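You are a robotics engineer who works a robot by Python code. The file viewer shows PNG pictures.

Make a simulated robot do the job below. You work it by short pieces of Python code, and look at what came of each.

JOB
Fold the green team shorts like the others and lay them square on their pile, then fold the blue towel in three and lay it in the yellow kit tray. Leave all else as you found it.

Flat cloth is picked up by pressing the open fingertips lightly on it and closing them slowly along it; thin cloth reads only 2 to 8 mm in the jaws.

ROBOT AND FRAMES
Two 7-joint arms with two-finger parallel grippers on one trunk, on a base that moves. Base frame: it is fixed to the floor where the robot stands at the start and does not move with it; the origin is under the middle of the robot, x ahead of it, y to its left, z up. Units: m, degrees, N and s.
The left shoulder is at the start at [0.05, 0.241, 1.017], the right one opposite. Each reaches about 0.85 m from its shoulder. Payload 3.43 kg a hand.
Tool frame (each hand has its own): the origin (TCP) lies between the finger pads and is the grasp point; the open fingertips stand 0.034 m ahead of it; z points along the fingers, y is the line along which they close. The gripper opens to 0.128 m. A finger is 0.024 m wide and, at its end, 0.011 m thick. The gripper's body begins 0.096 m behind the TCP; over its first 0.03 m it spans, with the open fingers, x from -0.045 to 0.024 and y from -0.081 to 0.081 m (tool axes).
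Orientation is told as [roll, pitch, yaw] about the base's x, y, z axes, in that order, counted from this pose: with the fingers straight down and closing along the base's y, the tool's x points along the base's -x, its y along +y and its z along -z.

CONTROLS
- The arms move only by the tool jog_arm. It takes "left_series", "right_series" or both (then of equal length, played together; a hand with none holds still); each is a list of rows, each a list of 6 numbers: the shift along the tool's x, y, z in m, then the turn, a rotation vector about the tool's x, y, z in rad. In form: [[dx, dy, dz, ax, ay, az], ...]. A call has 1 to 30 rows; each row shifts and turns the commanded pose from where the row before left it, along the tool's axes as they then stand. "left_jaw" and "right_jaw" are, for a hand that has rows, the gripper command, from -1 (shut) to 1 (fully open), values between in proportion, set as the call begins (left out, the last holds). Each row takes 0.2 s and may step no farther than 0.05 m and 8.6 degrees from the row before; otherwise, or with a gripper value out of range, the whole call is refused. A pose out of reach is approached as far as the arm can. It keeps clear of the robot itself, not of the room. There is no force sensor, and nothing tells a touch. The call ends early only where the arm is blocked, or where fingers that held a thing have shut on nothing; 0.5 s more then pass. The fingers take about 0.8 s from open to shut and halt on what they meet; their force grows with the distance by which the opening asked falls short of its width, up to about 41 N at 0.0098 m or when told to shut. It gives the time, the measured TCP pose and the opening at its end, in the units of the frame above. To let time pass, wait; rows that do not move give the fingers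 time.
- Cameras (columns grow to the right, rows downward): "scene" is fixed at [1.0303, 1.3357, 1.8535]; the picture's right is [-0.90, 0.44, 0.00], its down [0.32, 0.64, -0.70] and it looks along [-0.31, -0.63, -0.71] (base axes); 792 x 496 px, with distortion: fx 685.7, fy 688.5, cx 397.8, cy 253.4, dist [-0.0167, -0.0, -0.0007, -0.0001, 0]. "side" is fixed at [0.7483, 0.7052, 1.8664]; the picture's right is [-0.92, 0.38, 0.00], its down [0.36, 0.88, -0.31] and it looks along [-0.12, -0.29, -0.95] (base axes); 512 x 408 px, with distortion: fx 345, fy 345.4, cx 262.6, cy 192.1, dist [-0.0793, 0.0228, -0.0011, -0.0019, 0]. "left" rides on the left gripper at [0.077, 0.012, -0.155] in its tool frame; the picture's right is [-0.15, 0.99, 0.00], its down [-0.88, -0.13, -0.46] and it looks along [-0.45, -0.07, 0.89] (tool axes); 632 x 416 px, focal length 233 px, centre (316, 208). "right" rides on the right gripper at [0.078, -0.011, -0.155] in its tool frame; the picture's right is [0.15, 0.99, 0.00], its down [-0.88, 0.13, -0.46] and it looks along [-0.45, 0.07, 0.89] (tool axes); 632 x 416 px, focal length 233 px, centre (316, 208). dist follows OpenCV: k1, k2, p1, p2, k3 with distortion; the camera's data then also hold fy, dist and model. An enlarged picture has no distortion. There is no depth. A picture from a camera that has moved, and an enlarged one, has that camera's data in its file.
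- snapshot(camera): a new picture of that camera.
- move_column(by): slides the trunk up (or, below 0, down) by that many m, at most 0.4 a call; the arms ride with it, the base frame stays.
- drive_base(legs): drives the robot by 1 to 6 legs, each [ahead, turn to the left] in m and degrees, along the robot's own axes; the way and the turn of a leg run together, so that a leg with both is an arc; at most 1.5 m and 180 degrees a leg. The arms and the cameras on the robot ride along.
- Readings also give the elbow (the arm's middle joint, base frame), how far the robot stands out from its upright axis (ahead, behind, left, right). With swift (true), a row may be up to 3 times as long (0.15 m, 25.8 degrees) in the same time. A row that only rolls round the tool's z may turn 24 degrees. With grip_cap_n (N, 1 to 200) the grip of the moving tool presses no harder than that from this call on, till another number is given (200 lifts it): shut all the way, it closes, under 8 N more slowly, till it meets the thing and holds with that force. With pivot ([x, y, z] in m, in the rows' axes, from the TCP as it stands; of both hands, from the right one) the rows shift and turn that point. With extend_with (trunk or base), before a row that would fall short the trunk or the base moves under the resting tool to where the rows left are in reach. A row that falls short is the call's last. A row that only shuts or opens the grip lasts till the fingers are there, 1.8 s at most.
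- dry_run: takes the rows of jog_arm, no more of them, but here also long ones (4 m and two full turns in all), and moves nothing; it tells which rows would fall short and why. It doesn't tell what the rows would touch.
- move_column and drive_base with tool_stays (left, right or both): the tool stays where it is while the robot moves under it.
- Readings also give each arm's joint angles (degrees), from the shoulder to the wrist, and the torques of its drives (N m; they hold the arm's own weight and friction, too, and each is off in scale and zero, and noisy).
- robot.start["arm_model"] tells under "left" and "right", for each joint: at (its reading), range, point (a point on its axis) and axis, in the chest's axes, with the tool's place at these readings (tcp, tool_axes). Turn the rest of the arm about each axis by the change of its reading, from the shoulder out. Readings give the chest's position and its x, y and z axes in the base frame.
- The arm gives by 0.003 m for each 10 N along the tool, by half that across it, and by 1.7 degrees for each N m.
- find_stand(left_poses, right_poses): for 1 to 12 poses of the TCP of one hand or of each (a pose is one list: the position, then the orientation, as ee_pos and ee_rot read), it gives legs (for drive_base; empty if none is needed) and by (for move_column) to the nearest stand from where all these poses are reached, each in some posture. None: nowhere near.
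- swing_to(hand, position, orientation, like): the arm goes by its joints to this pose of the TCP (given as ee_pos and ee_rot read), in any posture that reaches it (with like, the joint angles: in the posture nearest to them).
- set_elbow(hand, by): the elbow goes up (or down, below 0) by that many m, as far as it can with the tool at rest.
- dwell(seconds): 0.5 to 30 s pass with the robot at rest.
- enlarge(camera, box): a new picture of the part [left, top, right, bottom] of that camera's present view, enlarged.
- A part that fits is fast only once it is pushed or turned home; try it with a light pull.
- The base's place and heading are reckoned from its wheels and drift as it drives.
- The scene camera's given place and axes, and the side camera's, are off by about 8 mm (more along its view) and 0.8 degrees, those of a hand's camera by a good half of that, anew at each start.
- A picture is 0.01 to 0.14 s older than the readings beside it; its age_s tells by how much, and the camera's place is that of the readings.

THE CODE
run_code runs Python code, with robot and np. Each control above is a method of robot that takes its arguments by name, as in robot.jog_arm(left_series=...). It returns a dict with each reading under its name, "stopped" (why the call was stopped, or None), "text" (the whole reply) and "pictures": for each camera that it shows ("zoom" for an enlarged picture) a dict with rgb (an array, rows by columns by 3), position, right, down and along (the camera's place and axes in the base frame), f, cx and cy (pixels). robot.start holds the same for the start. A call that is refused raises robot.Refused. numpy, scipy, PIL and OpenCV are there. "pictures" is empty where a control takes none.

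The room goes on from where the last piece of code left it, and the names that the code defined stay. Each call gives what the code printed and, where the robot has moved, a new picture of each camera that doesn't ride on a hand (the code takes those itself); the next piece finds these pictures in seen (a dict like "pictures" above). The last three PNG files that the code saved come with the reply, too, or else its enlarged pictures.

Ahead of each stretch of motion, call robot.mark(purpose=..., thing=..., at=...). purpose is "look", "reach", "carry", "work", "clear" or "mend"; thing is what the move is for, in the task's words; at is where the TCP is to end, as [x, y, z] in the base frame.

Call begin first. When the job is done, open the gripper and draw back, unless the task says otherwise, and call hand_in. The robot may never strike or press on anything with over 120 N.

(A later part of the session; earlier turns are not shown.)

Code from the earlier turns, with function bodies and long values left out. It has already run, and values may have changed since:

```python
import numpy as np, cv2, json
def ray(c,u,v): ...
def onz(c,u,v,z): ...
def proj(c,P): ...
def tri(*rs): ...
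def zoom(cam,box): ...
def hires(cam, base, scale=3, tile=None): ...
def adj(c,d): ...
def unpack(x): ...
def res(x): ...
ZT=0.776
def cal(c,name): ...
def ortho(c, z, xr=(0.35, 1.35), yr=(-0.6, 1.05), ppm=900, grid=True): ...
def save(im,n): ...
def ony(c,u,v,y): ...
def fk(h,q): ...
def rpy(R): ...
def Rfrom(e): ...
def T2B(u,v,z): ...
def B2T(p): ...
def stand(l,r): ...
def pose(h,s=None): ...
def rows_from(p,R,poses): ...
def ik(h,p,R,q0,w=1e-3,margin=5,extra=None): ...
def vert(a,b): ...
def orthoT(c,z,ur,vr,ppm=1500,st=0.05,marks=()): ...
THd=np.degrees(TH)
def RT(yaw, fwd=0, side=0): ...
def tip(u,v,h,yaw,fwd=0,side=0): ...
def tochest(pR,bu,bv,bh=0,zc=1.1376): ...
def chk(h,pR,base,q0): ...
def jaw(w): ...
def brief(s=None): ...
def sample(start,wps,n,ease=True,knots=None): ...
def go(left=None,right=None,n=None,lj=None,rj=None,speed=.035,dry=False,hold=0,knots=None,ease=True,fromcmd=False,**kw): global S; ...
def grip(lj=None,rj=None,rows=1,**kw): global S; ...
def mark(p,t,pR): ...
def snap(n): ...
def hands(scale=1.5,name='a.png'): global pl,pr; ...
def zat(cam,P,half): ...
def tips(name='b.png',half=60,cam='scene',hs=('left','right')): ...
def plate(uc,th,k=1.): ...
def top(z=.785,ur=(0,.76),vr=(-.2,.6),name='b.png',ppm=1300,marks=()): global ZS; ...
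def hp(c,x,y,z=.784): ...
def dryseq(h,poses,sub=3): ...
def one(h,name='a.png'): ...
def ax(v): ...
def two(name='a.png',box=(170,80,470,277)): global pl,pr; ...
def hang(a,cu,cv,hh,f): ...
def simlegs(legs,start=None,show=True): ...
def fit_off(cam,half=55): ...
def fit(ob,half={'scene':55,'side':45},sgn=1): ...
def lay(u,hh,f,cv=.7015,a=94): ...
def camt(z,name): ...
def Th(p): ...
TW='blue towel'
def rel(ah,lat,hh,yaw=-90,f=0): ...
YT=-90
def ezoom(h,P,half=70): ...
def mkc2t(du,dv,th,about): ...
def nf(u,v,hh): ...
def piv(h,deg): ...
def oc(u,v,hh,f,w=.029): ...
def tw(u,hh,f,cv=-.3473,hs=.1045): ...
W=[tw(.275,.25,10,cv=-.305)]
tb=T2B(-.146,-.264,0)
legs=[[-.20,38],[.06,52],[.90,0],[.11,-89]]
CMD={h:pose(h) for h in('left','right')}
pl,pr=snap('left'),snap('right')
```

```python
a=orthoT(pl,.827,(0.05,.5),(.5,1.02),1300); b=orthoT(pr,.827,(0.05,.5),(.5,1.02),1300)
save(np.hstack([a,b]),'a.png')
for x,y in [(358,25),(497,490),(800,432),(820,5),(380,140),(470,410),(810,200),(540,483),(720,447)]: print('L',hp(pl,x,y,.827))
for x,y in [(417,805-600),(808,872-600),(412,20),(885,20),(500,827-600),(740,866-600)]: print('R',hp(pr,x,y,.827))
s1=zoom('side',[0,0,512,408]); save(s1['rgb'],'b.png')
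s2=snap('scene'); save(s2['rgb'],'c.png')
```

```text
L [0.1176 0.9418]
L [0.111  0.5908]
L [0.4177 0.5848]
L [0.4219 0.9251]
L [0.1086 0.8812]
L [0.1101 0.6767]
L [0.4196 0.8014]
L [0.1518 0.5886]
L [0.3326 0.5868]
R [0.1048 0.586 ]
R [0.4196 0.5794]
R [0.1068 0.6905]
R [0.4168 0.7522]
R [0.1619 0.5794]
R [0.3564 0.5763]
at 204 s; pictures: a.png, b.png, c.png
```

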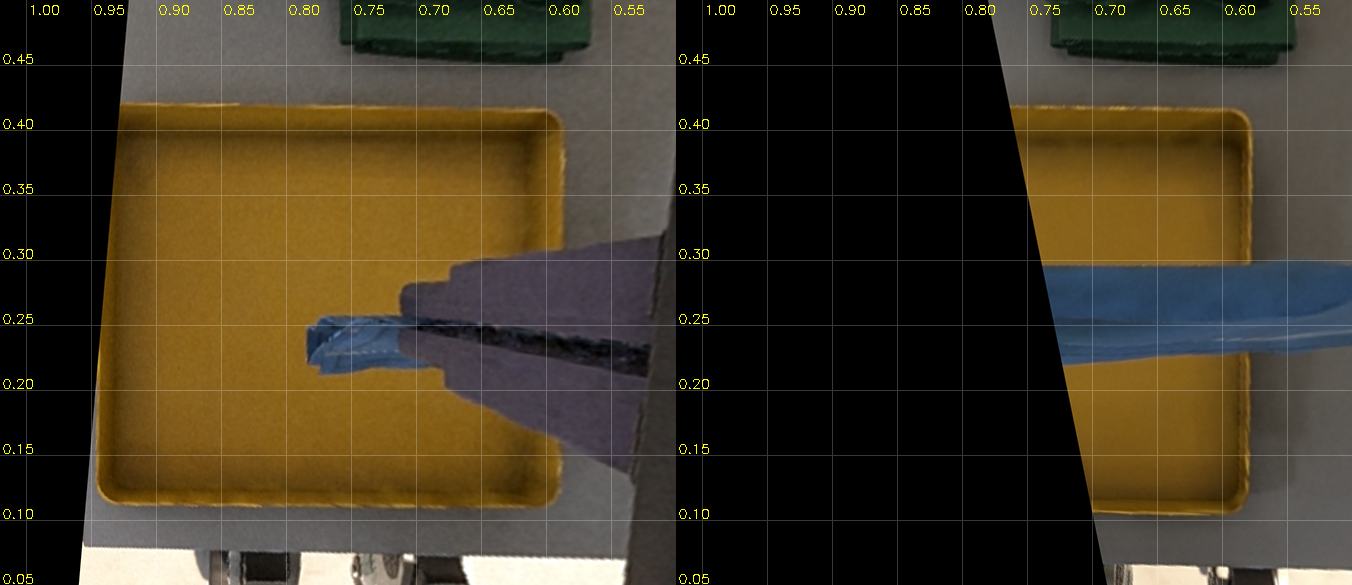

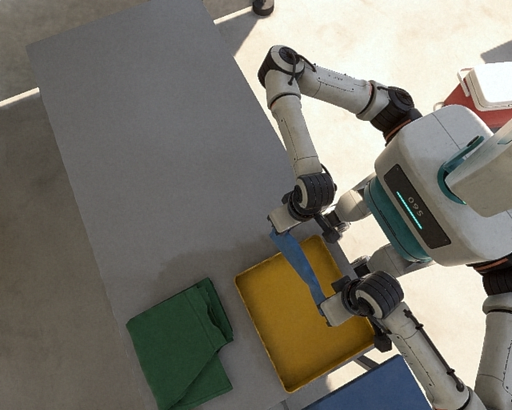

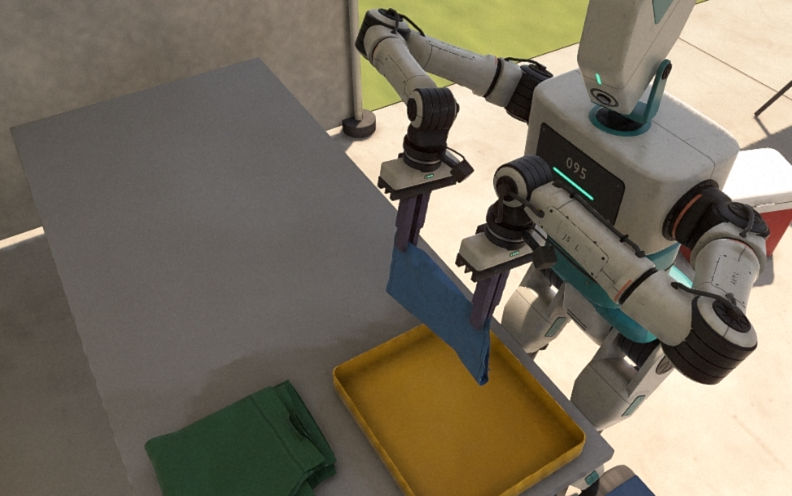

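```python
z1=zoom('scene',[360,200,540,400]); z2=zoom('side',[250,200,370,340])
print(z1['rgb'].shape,z2['rgb'].shape)
H=max(z1['rgb'].shape[0],z2['rgb'].shape[0])
pad=lambda im:np.pad(im,((0,H-im.shape[0]),(0,0),(0,0)))
save(np.hstack([pad(z1['rgb']),pad(z2['rgb'])]),'a.png')
CV=.763
def twc(u,h,f,cv=CV): return tw(u,h,f,cv=cv,hs=.1046)
W1=[twc(.205,.235,8,.735),twc(.178,.205,5,.762),twc(.172,.175,3)]
W2=[twc(.19,.14,0),twc(.225,.10,-6),twc(.265,.06,-14),twc(.30,.032,-22)]
go(left=[w[0] for w in W1+W2],right=[w[1] for w in W1+W2],fromcmd=True,dry=True)
```

```text
(498, 792, 3) (410, 512, 3)
DRY 15 every row is in reach
at 204 s; pictures: scene, side, a.png
```

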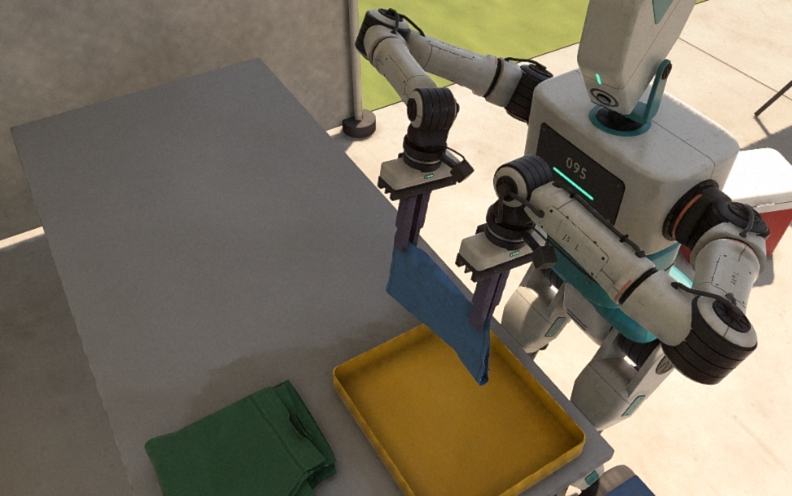

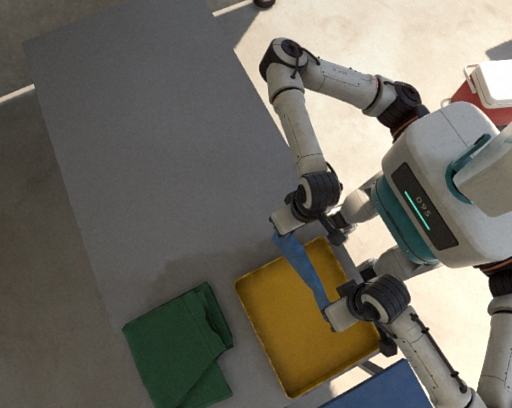

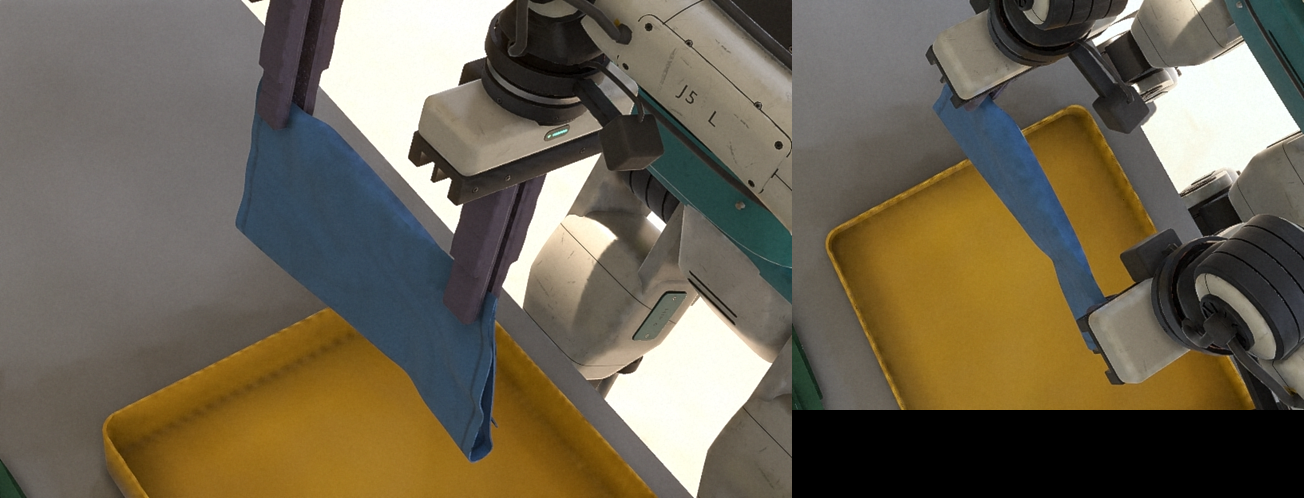

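```python
mark('carry',TW,W1[-1][0])
go(left=[w[0] for w in W1],right=[w[1] for w in W1],fromcmd=True,n=10)
hands()
z1=zoom('scene',[330,270,610,496]); save(z1['rgb'],'b.png')
```

```text
rows 10
t 206.5 stopped None base [-0.182  0.662] -1.0 chest z 1.1408
  left tip [0.1719 0.8677 0.1746] rot [3.0, 0.0, -85.7] w 0.0035 q [99.2, 56.8, -83.1, 128.4, 100.3, -97.4, -16.4] tq [8.82, -0.76, 5.42, -0.98, -0.08, -0.08, 0.0]
  right tip [0.1714 0.6585 0.1753] rot [3.0, 0.2, -85.8] w 0.0106 q [110.0, 14.1, -94.6, 108.5, -74.5, 84.3, 2.0] tq [12.51, 2.38, 4.76, -0.1, 0.17, -0.01, -0.09]
at 207 s; pictures: scene, side, a.png, b.png
```

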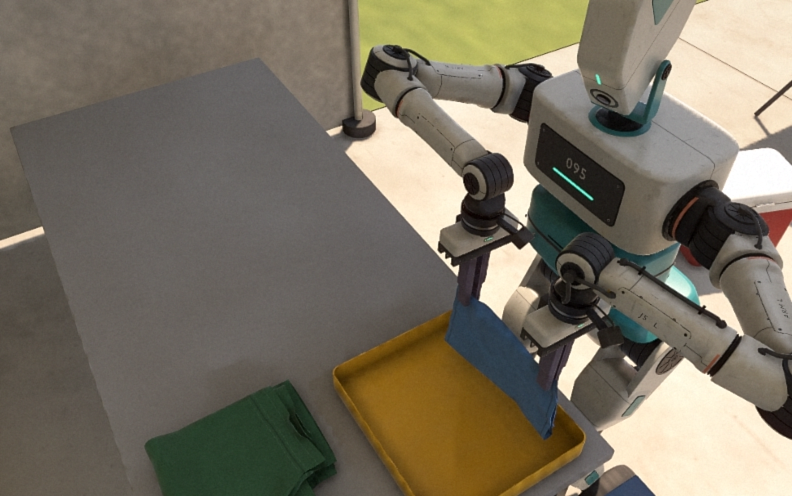

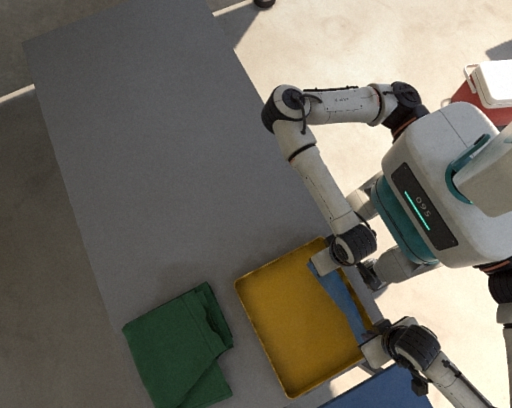

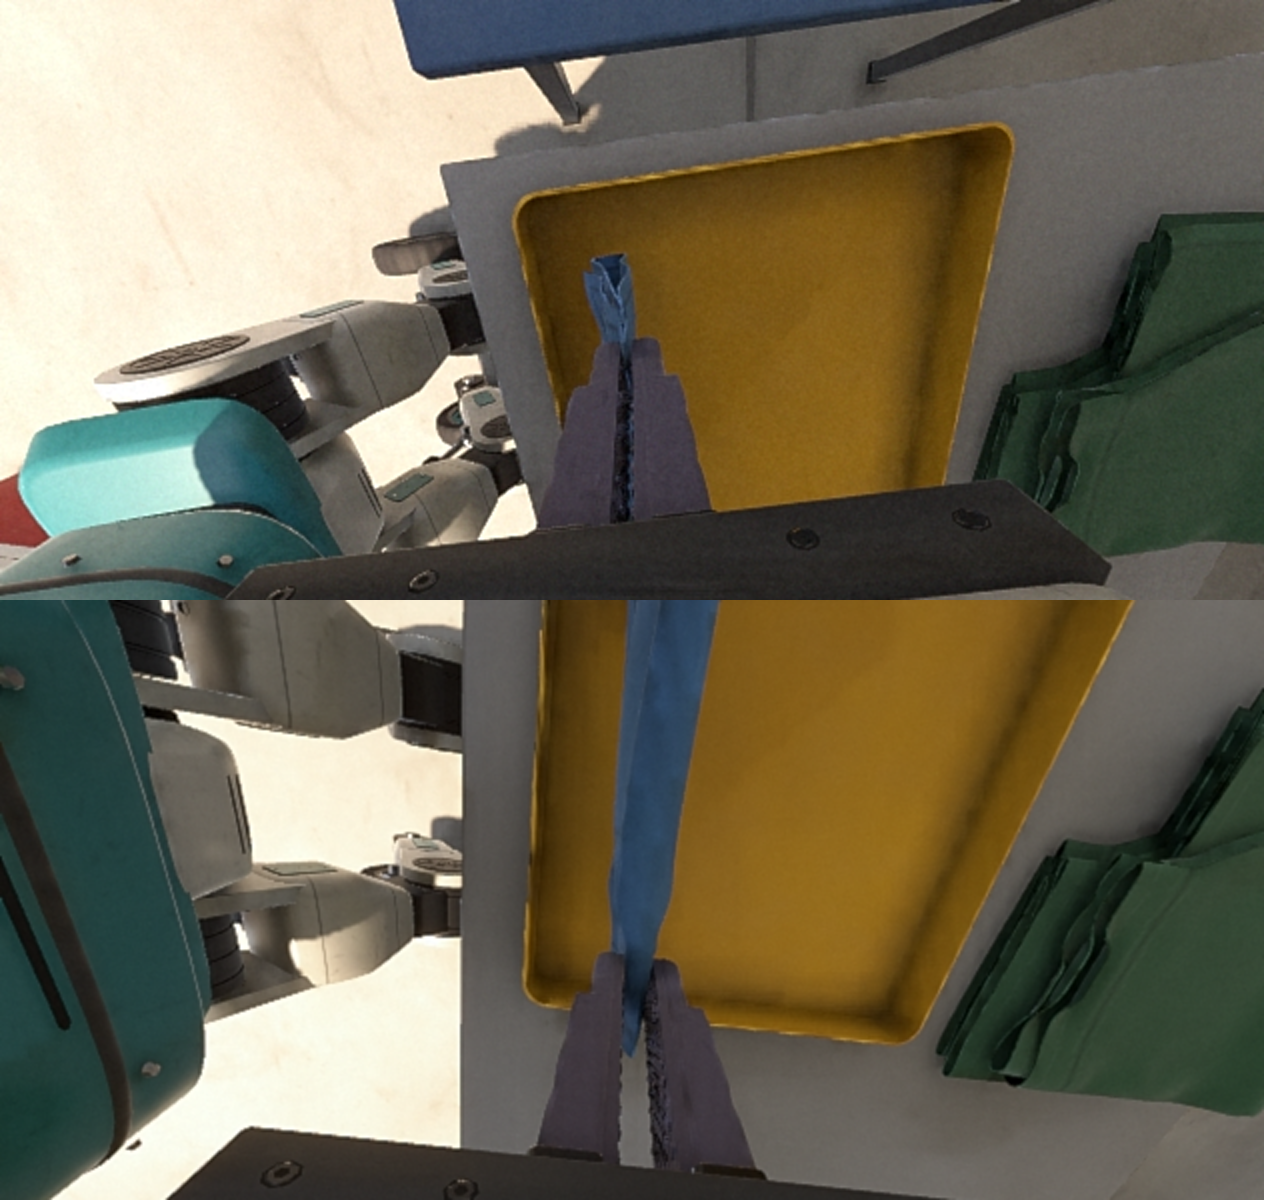

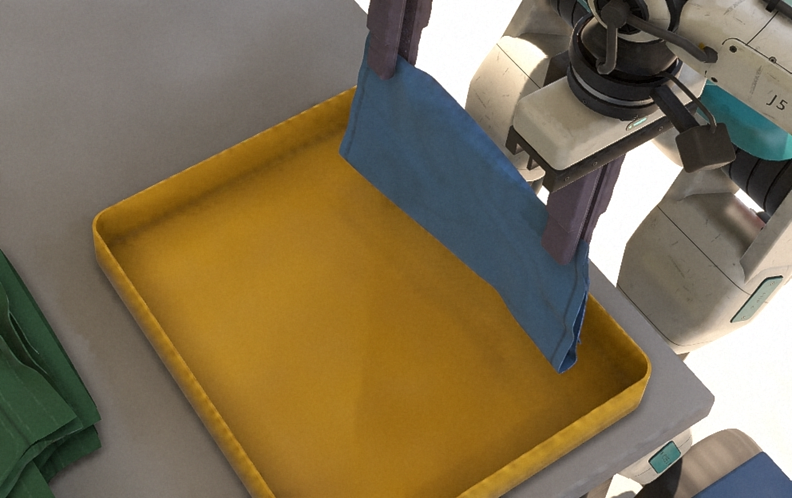

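```python
print('left cam rim',[tuple(hp(pl,x,y,.827)) for x,y in [(600,182),(780,157),(950,130),(530,280),(555,410),(995,250),(955,450)]])
print('left corner',hp(pl,610,257,ZT+.033))
print('right cam rim',[tuple(hp(pr,x,y-600,.827)) for x,y in [(560,1008),(750,1028),(880,1042),(530,900),(1000,860)]])
# scene cam (true frame)
c=cal(z1,'scene')
print('rim far-right',B2T(onz(c,95,215,.827)).round(3),'near-left',B2T(onz(c,652,372,.827)).round(3))
for hh in(.02,.03,.04): print(hh,B2T(onz(c,341,153,ZT+hh)).round(3),B2T(onz(c,560,372,ZT+hh)).round(3))
print('tips',B2T(onz(c,382,78,ZT+.175)).round(3),B2T(onz(c,556,259,ZT+.175)).round(3))
```

```text
left cam rim [(np.float64(0.17), np.float64(0.946)), (np.float64(0.2784), np.float64(0.9434)), (np.float64(0.3798), np.float64(0.9427)), (np.float64(0.115), np.float64(0.8967)), (np.float64(0.1103), np.float64(0.8023)), (np.float64(0.4215), np.float64(0.8679)), (np.float64(0.4209), np.float64(0.7115))]
left corner [0.1684 0.9003]
right cam rim [(np.float64(0.1341), np.float64(0.578)), (np.float64(0.2811), np.float64(0.578)), (np.float64(0.3902), np.float64(0.5777)), (np.float64(0.1086), np.float64(0.6554)), (np.float64(0.4172), np.float64(0.7232))]
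rim far-right [0.359 0.6   0.827] near-left [0.06  0.948 0.827]
0.02 [0.132 0.631 0.796] [0.105 0.901 0.796]
0.03 [0.137 0.638 0.806] [0.11  0.905 0.806]
0.04 [0.141 0.644 0.816] [0.115 0.908 0.816]
tips [0.137 0.682 0.951] [0.128 0.887 0.951]
at 207 s; pictures: none, as the robot has not moved
```

```python
W2=[twc(.178,.155,2),twc(.196,.132,-1),twc(.228,.10,-6),twc(.266,.062,-14),twc(.303,.032,-22)]
mark('carry',TW,W2[-1][0])
go(left=[w[0] for w in W2],right=[w[1] for w in W2],fromcmd=True,n=13)
hands()
z1=zoom('scene',[330,270,610,496]); save(z1['rgb'],'b.png')
```

```text
rows 13
t 210.0 stopped None base [-0.182  0.662] -1.0 chest z 1.1404
  left tip [0.3032 0.8669 0.0317] rot [-21.7, 0.0, -85.6] w 0.0035 q [82.6, 28.3, -92.6, 63.0, 99.8, -99.2, -53.7] tq [15.24, 0.51, 5.3, 0.52, 0.19, -0.38, 0.03]
  right tip [0.3035 0.6579 0.0321] rot [-21.7, 0.3, -85.8] w 0.0106 q [84.6, -9.3, -101.1, 31.3, -70.1, 96.8, -50.8] tq [16.75, -0.4, 1.83, 1.25, 0.54, 0.42, -0.13]
at 210 s; pictures: scene, side, a.png, b.png
```

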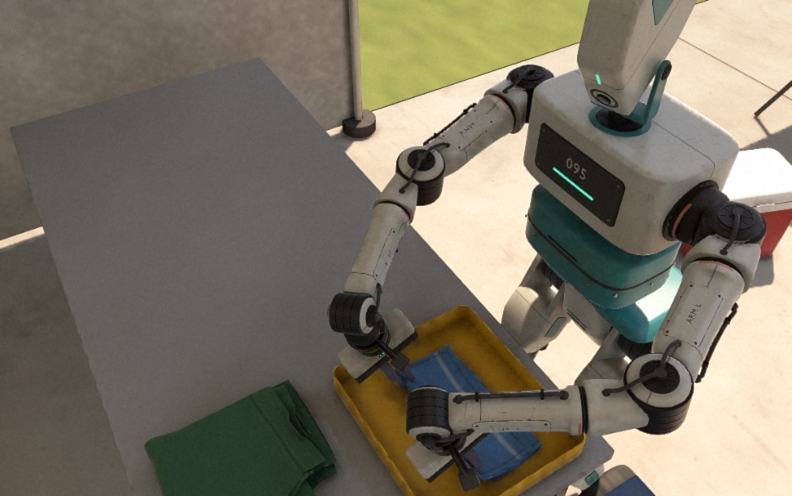

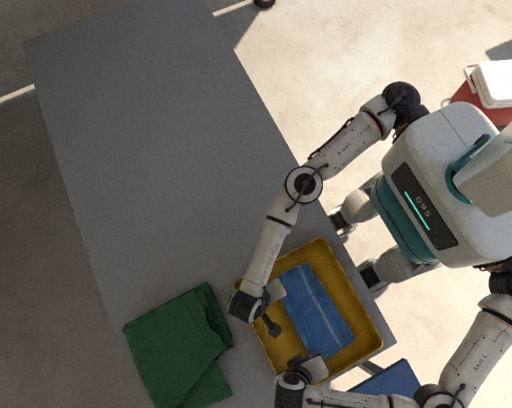

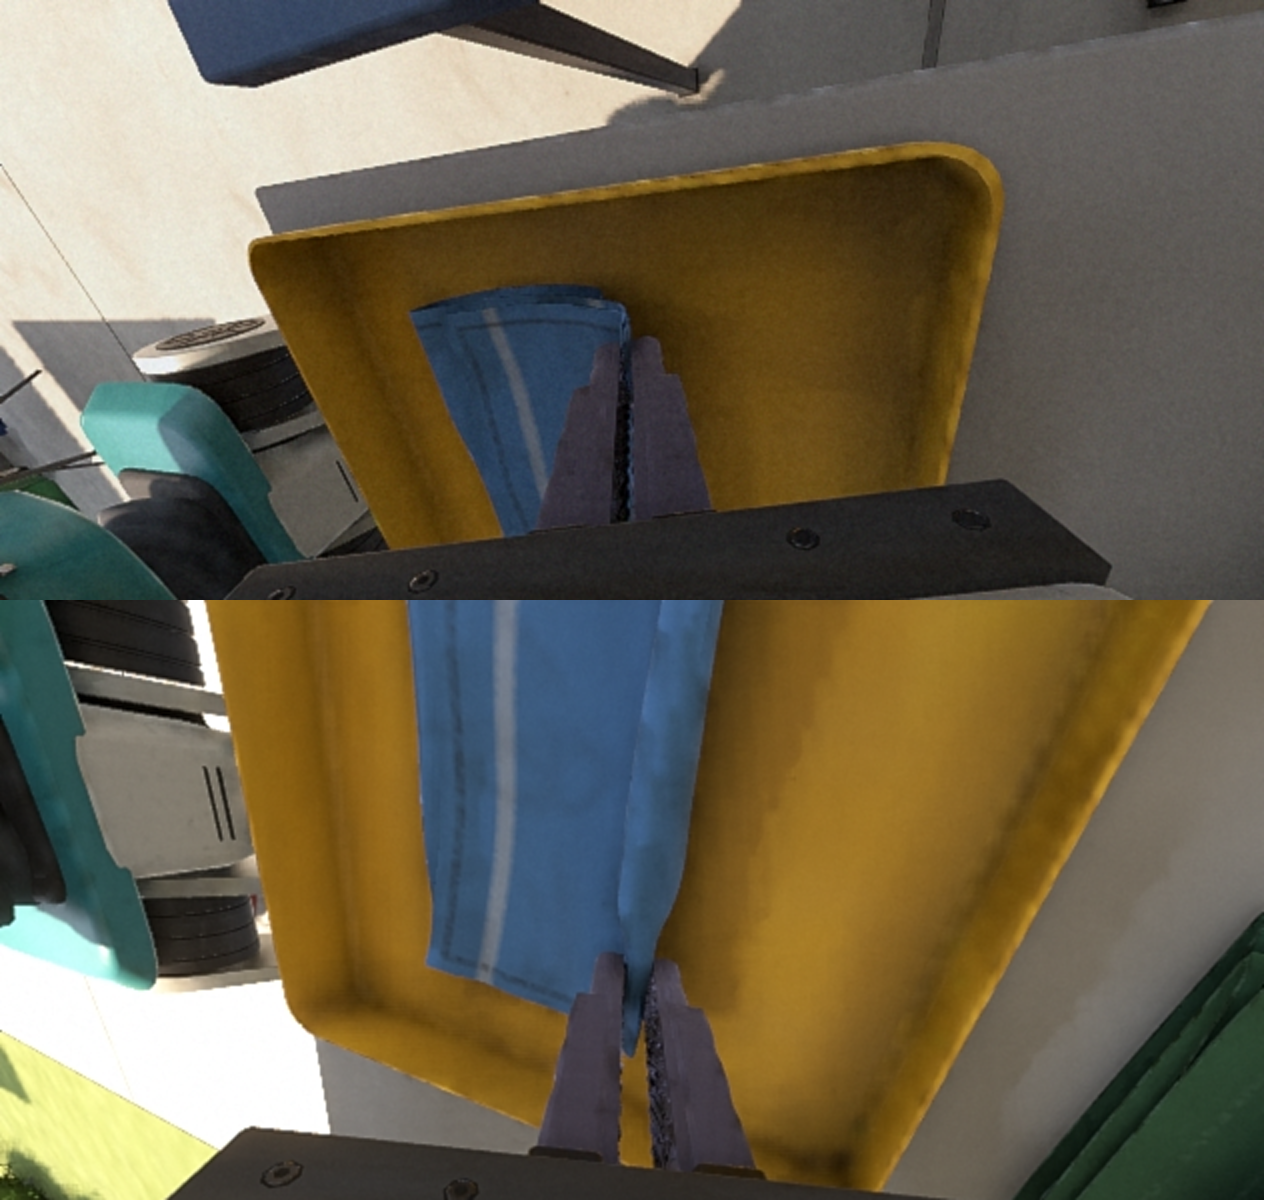

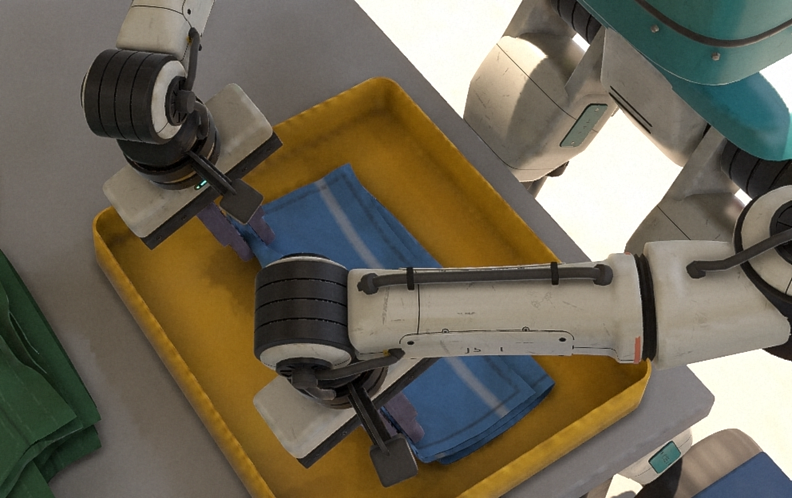

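```python
for x,y in [(412,312),(460,425),(503,533),(530,287),(600,288)]: print('L',hp(pl,x,y,ZT+.012))
for x,y in [(430,363),(420,150),(410,10),(570,410),(685,270),(720,10)]: print('R',hp(pr,x,y,ZT+.012))
two('a.png',(190,100,400,240))
for f in(-22,-26,-30,-35):
    W3=[twc(.328,.024,f)]
    print(f,go(left=[w[0] for w in W3],right=[w[1] for w in W3],fromcmd=True,n=4,dry=True))
```

```text
L [0.1658 0.8964]
L [0.1714 0.8244]
L [0.1754 0.7374]
L [0.2475 0.9054]
L [0.2848 0.9028]
R [0.171  0.6236]
R [0.1717 0.7328]
R [0.1701 0.7854]
R [0.2636 0.6222]
R [0.311  0.7043]
R [0.3059 0.7911]
DRY 4 right hand would fall short: row 3, 4 (row 3: the arm is stretched; short by 0.008 m and 0.0 degrees; no clear posture reaches the last pose from here; it does with the base 0.1 m ahead and 0.0 to the left; it does with the tool turned by [11.0, -10.0, -4.0] degrees about the base axes; with extend_with the robot looks for a place from which the rows are in reach)
-22 None
DRY 4 right hand would fall short: row 2, 3, 4 (row 2: the arm is stretched; short by 0.008 m and 1.0 degrees; no clear posture reaches the last pose from here; it does with the base 0.1 m ahead and 0.0 to the left; it does with the tool turned by [21.0, -20.0, -9.0] degrees about the base axes; with extend_with the robot looks for a place from which the rows are in reach)
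-26 None
DRY 4 right hand would fall short: row 2, 3, 4 (row 2: the arm is stretched; short by 0.009 m and 2.0 degrees; no clear posture reaches the last pose from here; it does with the base 0.1 m ahead and 0.0 to the left; it does with the tool turned by [20.0, -20.0, -11.0] degrees about the base axes; with extend_with the robot looks for a place from which the rows are in reach)
-30 None
DRY 4 left hand would fall short: row 4 (row 4: joint 4 at its end (1 is at the shoulder); short by 0.007 m and 2.0 degrees; no clear posture reaches the last pose from here; it does with the base 0.1 m ahead and 0.0 to the left; it does with the tool turned by [1.0, -15.0, 0.0] degrees about the base axes; with extend_with the robot looks for a place from which the rows are in reach)
right hand would fall short: row 2, 3, 4 (row 2: the arm is stretched; short by 0.01 m and 4.0 degrees; no clear posture reaches the last pose from here; it does with the base 0.2 m ahead and 0.0 to the left; it does with the tool turned by [19.0, -20.0, -12.0] degrees about the base axes; with extend_with the robot looks for a place from which the rows are in reach)
-35 None
at 210 s; pictures: scene, side, a.png
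```

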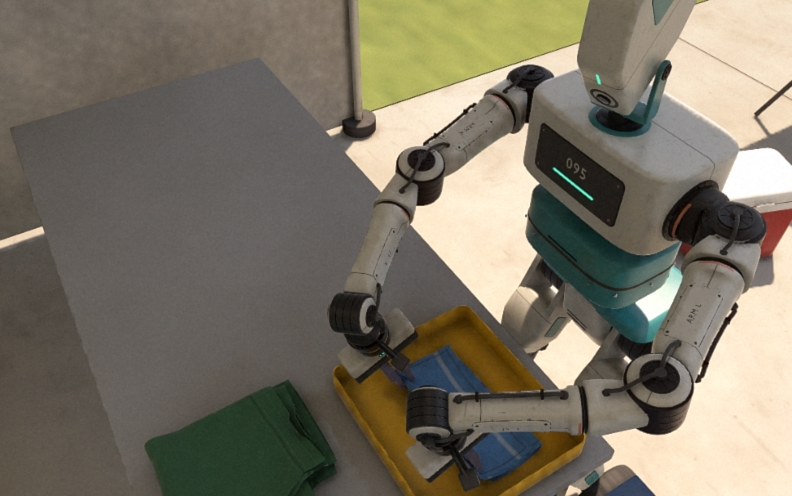

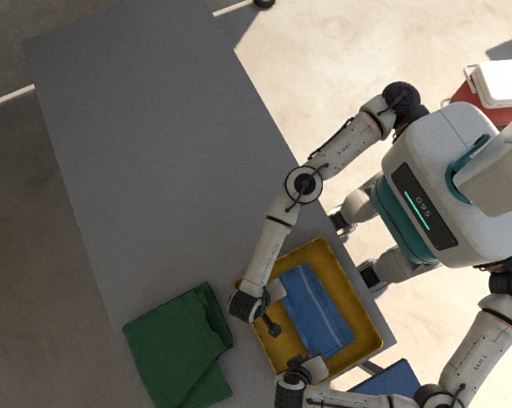

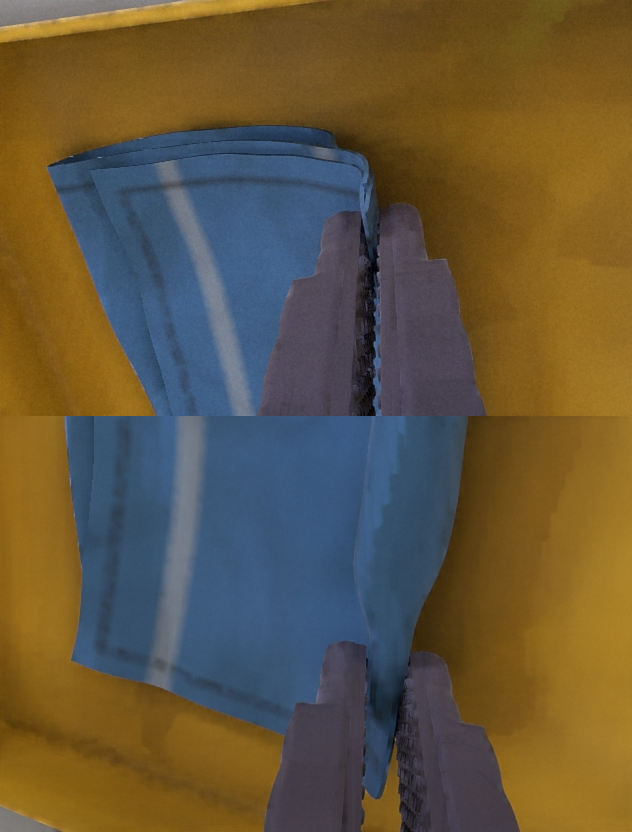

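```python
mark('clear',TW,CMD['left'])
grip(jaw(.074),jaw(.074))
two('a.png',(170,90,470,260))
z1=zoom('scene',[330,270,610,496]); save(z1['rgb'],'b.png')
```

```text
t 211.1 stopped None base [-0.182  0.662] -1.0 chest z 1.1404
  left tip [0.3034 0.8669 0.0319] rot [-22.0, 0.2, -85.6] w 0.0737 q [82.6, 27.9, -92.7, 62.4, 99.8, -99.5, -53.8] tq [15.05, -0.18, 5.16, 0.3, 0.2, -0.4, 0.03]
  right tip [0.303  0.6581 0.0323] rot [-22.0, -0.1, -85.8] w 0.0736 q [84.5, -10.1, -101.2, 29.9, -70.1, 97.4, -51.3] tq [17.67, 0.69, 2.0, 1.21, 0.54, 0.34, -0.13]
at 211 s; pictures: scene, side, a.png, b.png
```

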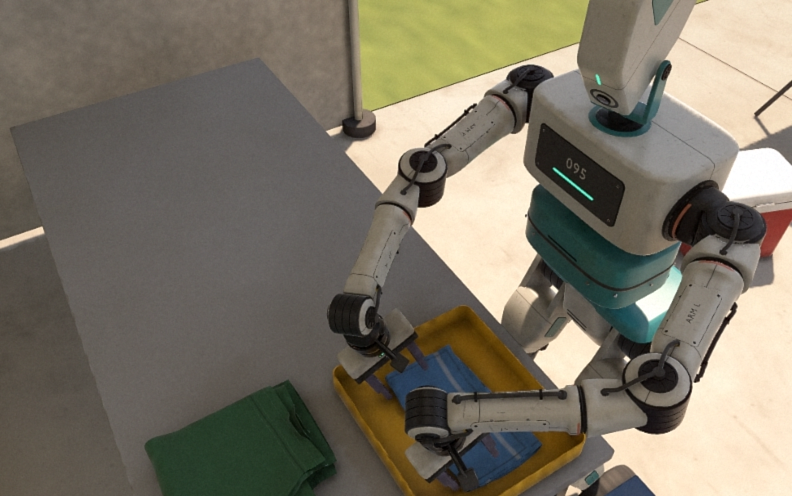

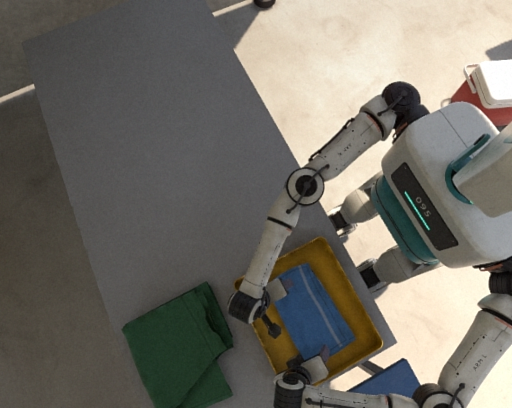

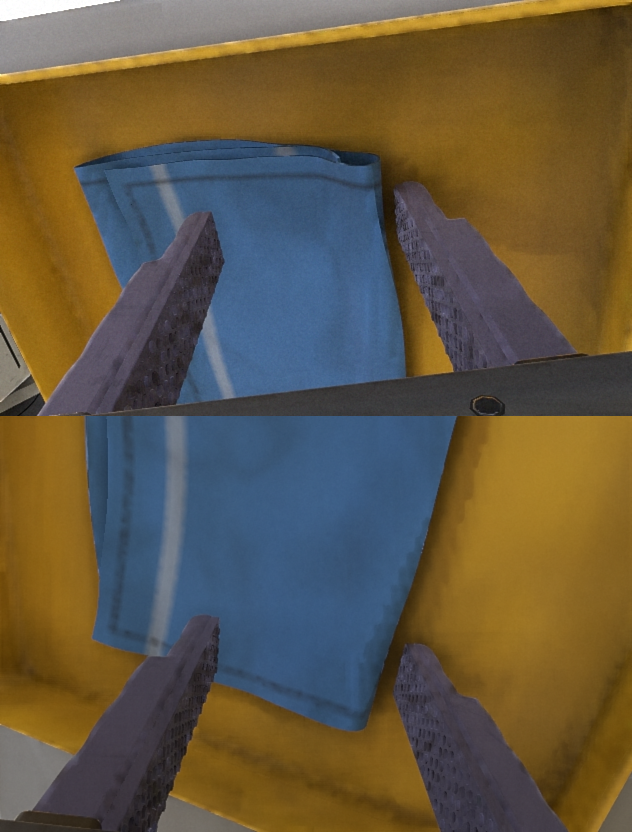

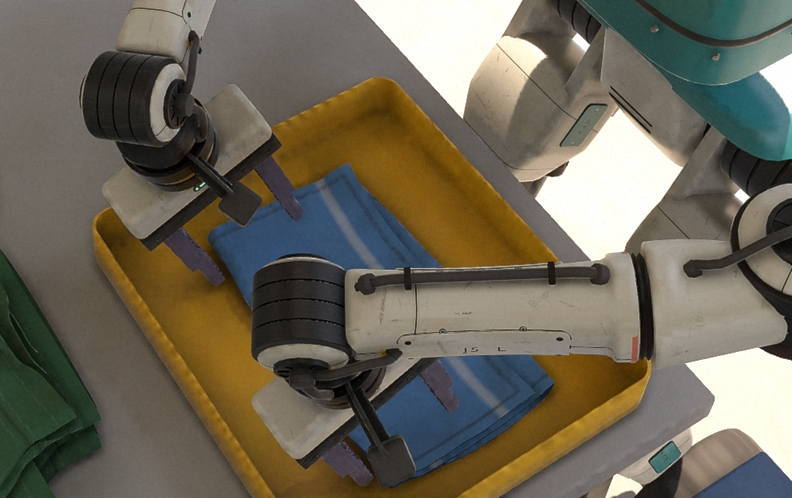

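```python
L=[tip(.298,.868,.075,YT,-18),tip(.27,.90,.18,YT,-6),tip(.21,.99,.28,YT,8)]
R_=[tip(.298,.657,.075,YT,-18),tip(.27,.61,.18,YT,-6),tip(.21,.47,.28,YT,8)]
mark('clear',TW,L[-1])
go(left=L,right=R_,fromcmd=True,n=11)
hands()
sd=snap('side')
top(.785,(0,.76),(.45,1.02),'b.png',1300)
z1=zoom('scene',[130,280,620,496]); save(z1['rgb'],'c.png')
```

```text
rows 11
t 213.8 stopped None base [-0.182  0.662] -1.0 chest z 1.1421
  left tip [0.2102 0.9899 0.2798] rot [8.1, 0.0, -85.6] w 0.0737 q [109.0, 70.3, -76.0, 114.5, 104.0, -110.5, -41.7] tq [7.19, -3.6, 5.03, -1.88, -0.1, -0.03, 0.09]
  right tip [0.2101 0.4696 0.2796] rot [8.1, 0.2, -85.7] w 0.0736 q [120.0, 47.2, -89.7, 114.4, -69.4, 98.3, -22.2] tq [10.59, -0.52, 4.46, -1.21, 0.24, 0.01, -0.14]
at 214 s; pictures: scene, side, a.png, b.png, c.png
```

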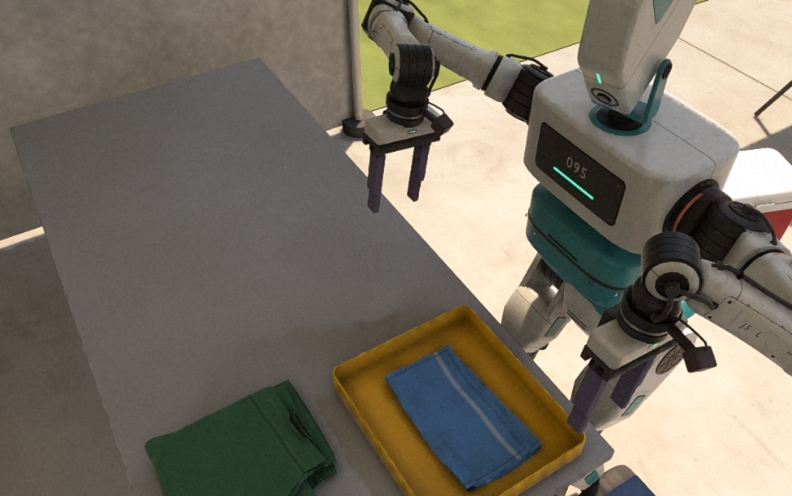

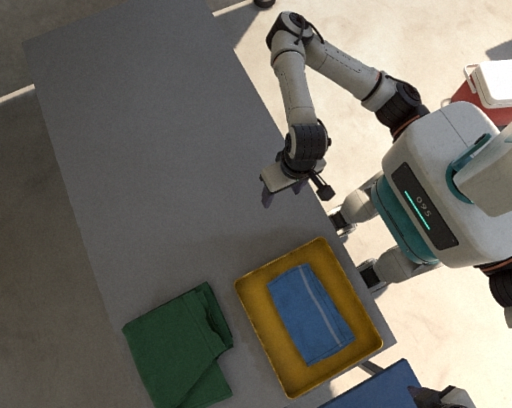

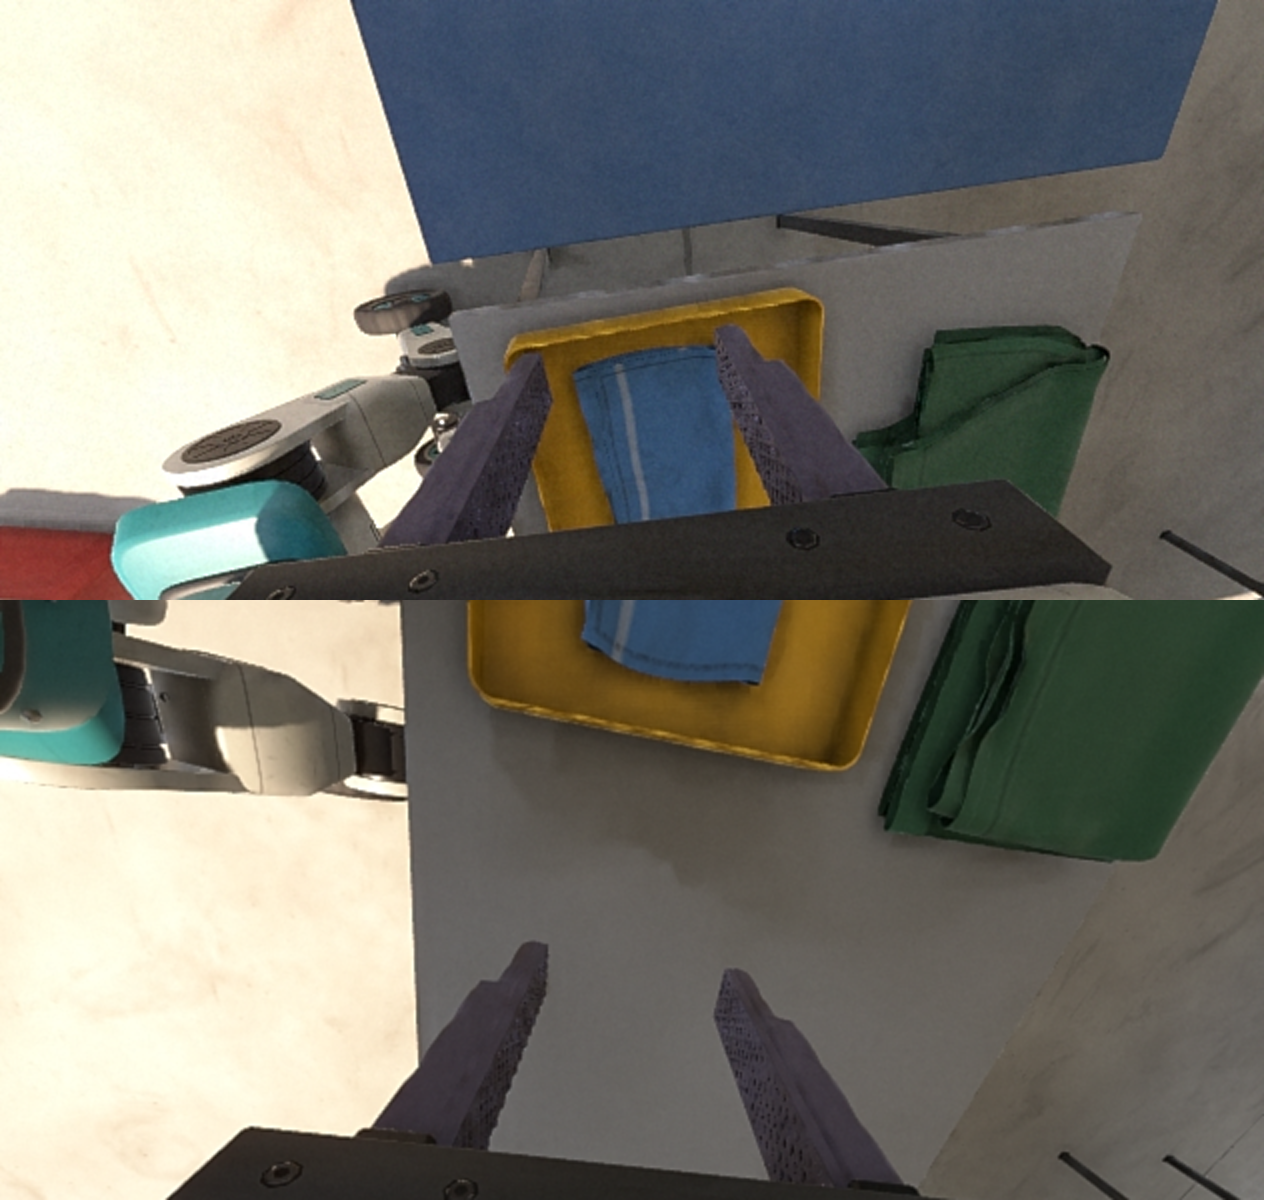

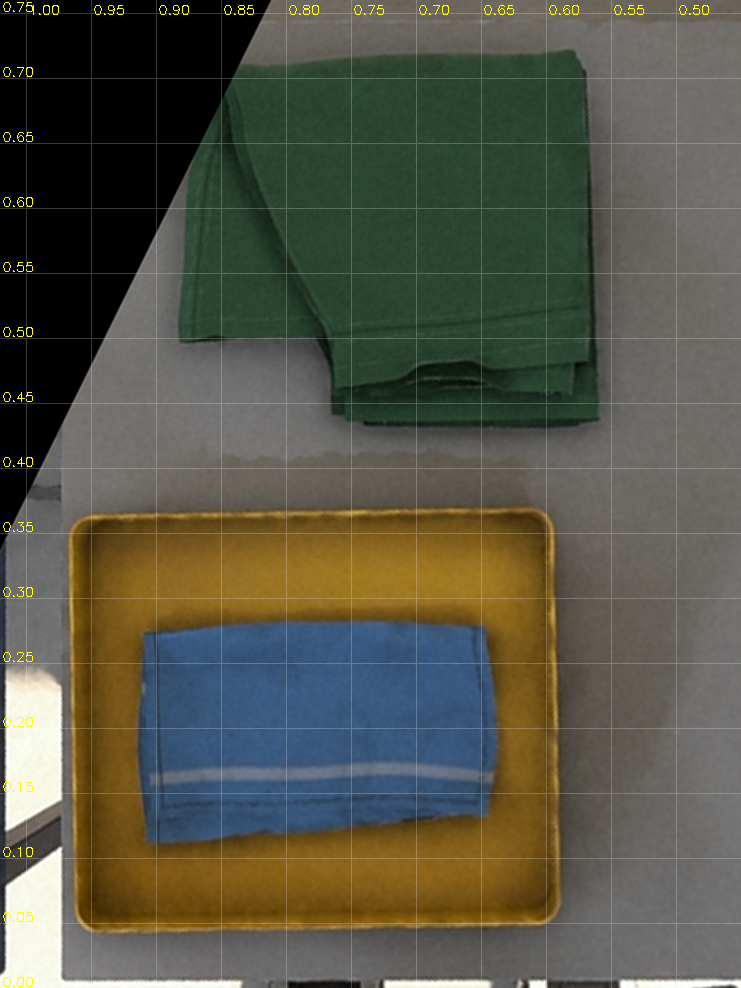

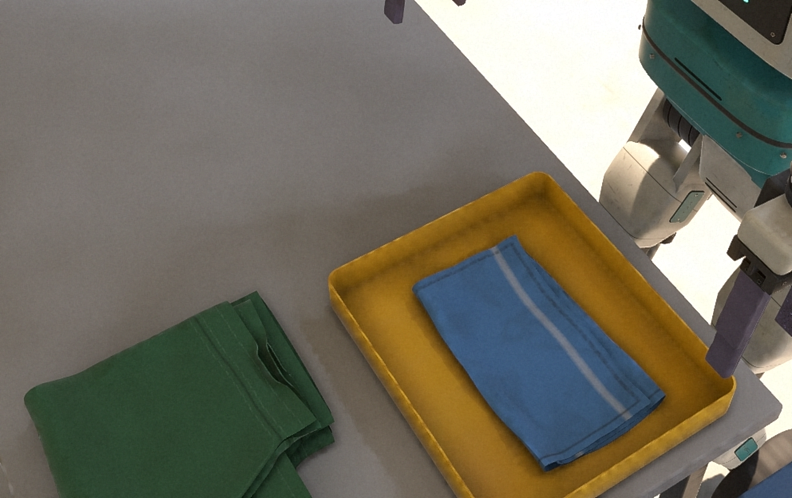

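```python
p0=robot.start['pictures']
n1=snap('side');n2=snap('scene')
save(np.vstack([np.hstack([p0['scene']['rgb'],n2['rgb']]),np.pad(np.hstack([p0['side']['rgb'],n1['rgb']]),((0,0),(0,560),(0,0)))]),'a.png')
a=orthoT(cal(p0['side'],'side'),.82,(0,.76),(.45,1.02),1100);b=orthoT(cal(n1,'side'),.82,(0,.76),(.45,1.02),1100)
save(np.hstack([a,b]),'b.png')
z1=zoom('scene',[130,365,350,496]); z2=zoom('scene',[370,335,560,496]); save(np.vstack([z1['rgb'],z2['rgb']]),'c.png')
```

```text
at 214 s; pictures: a.png, b.png, c.png
```

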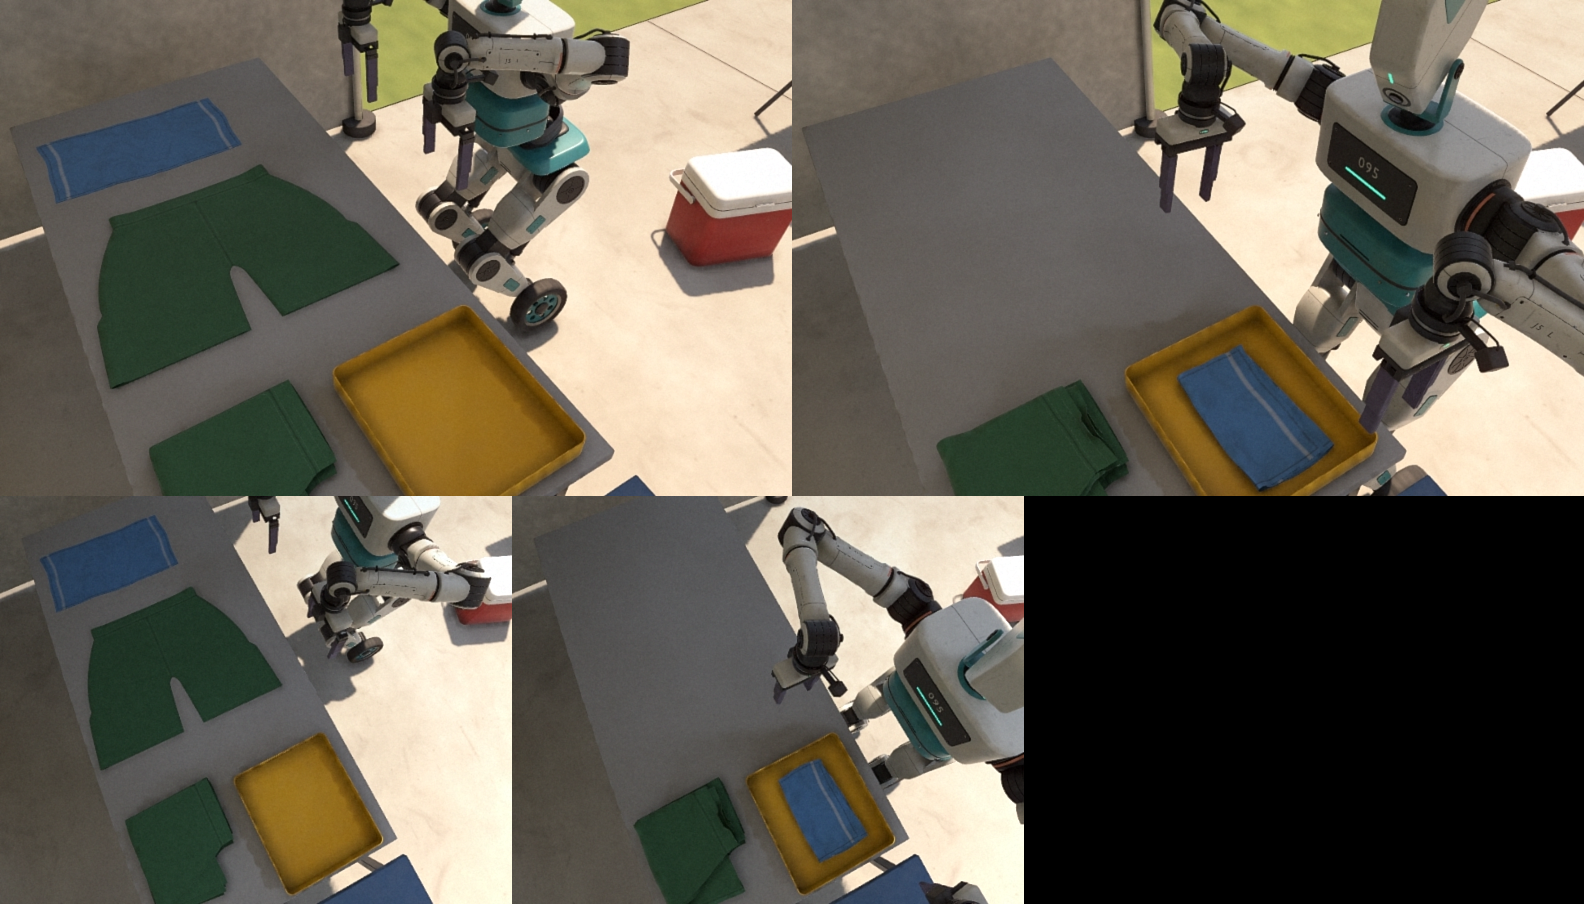

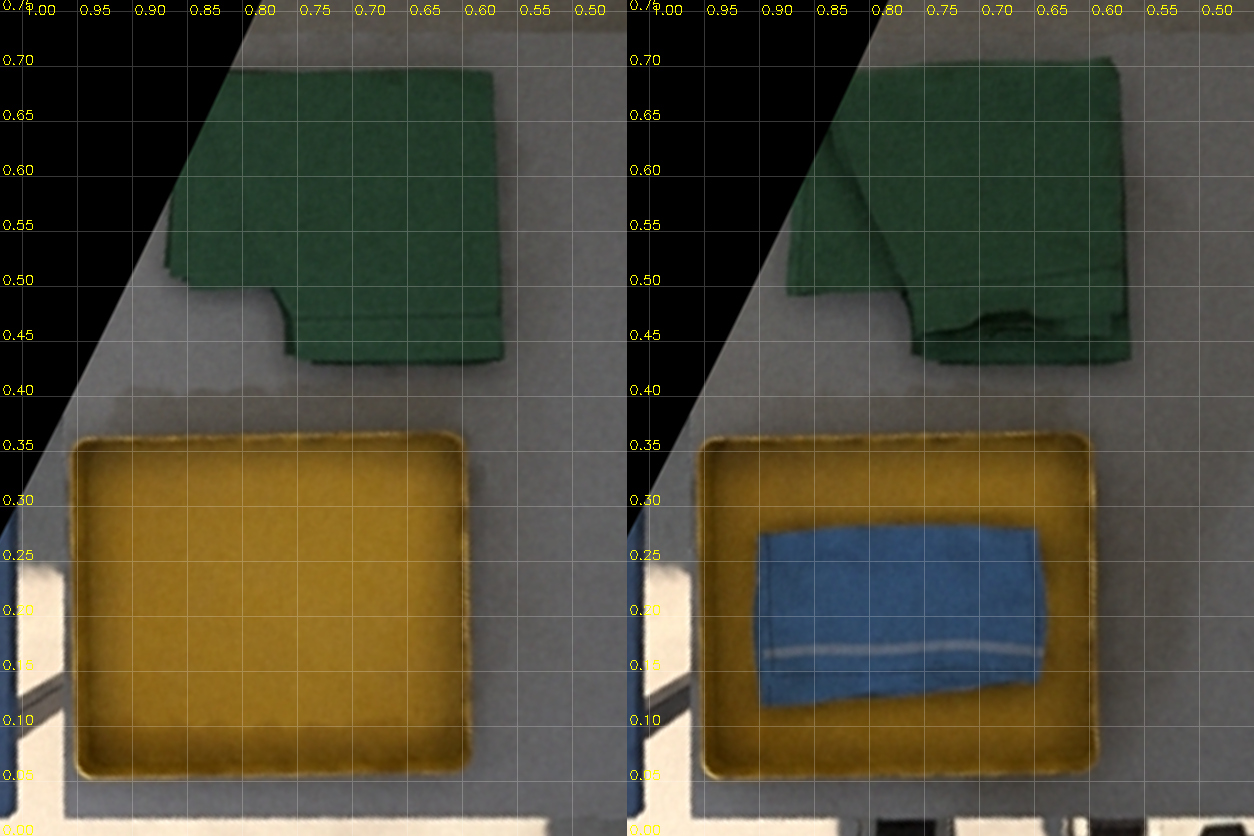

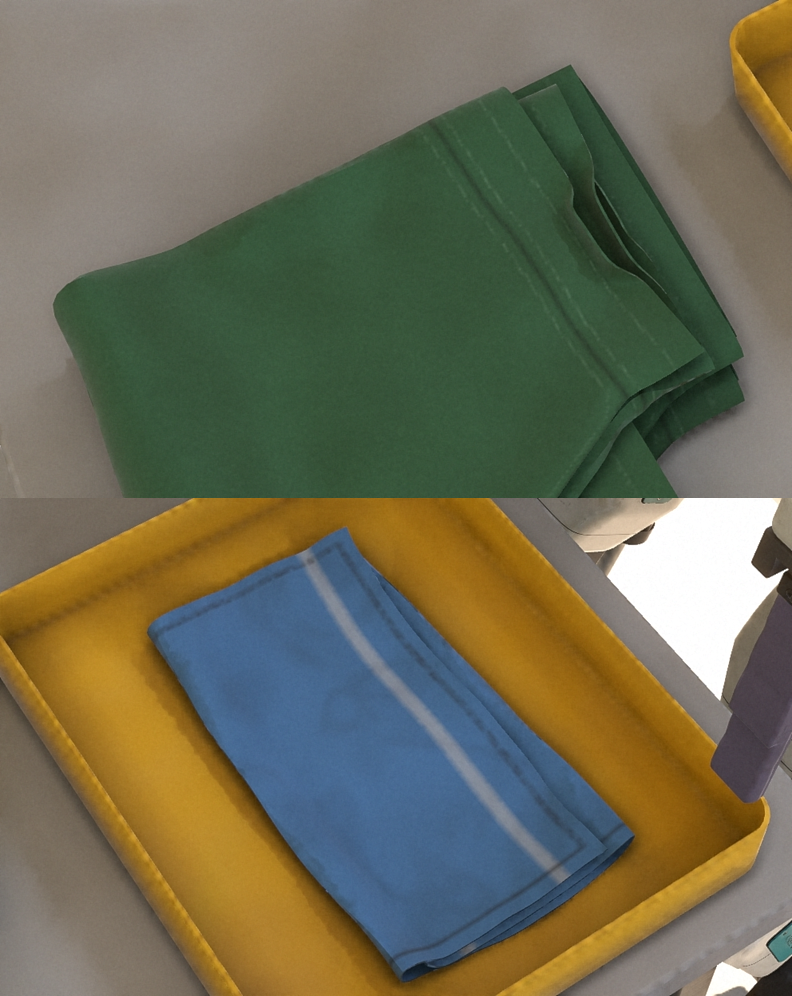

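Request:
hand_in()

```text
Handed in.
```

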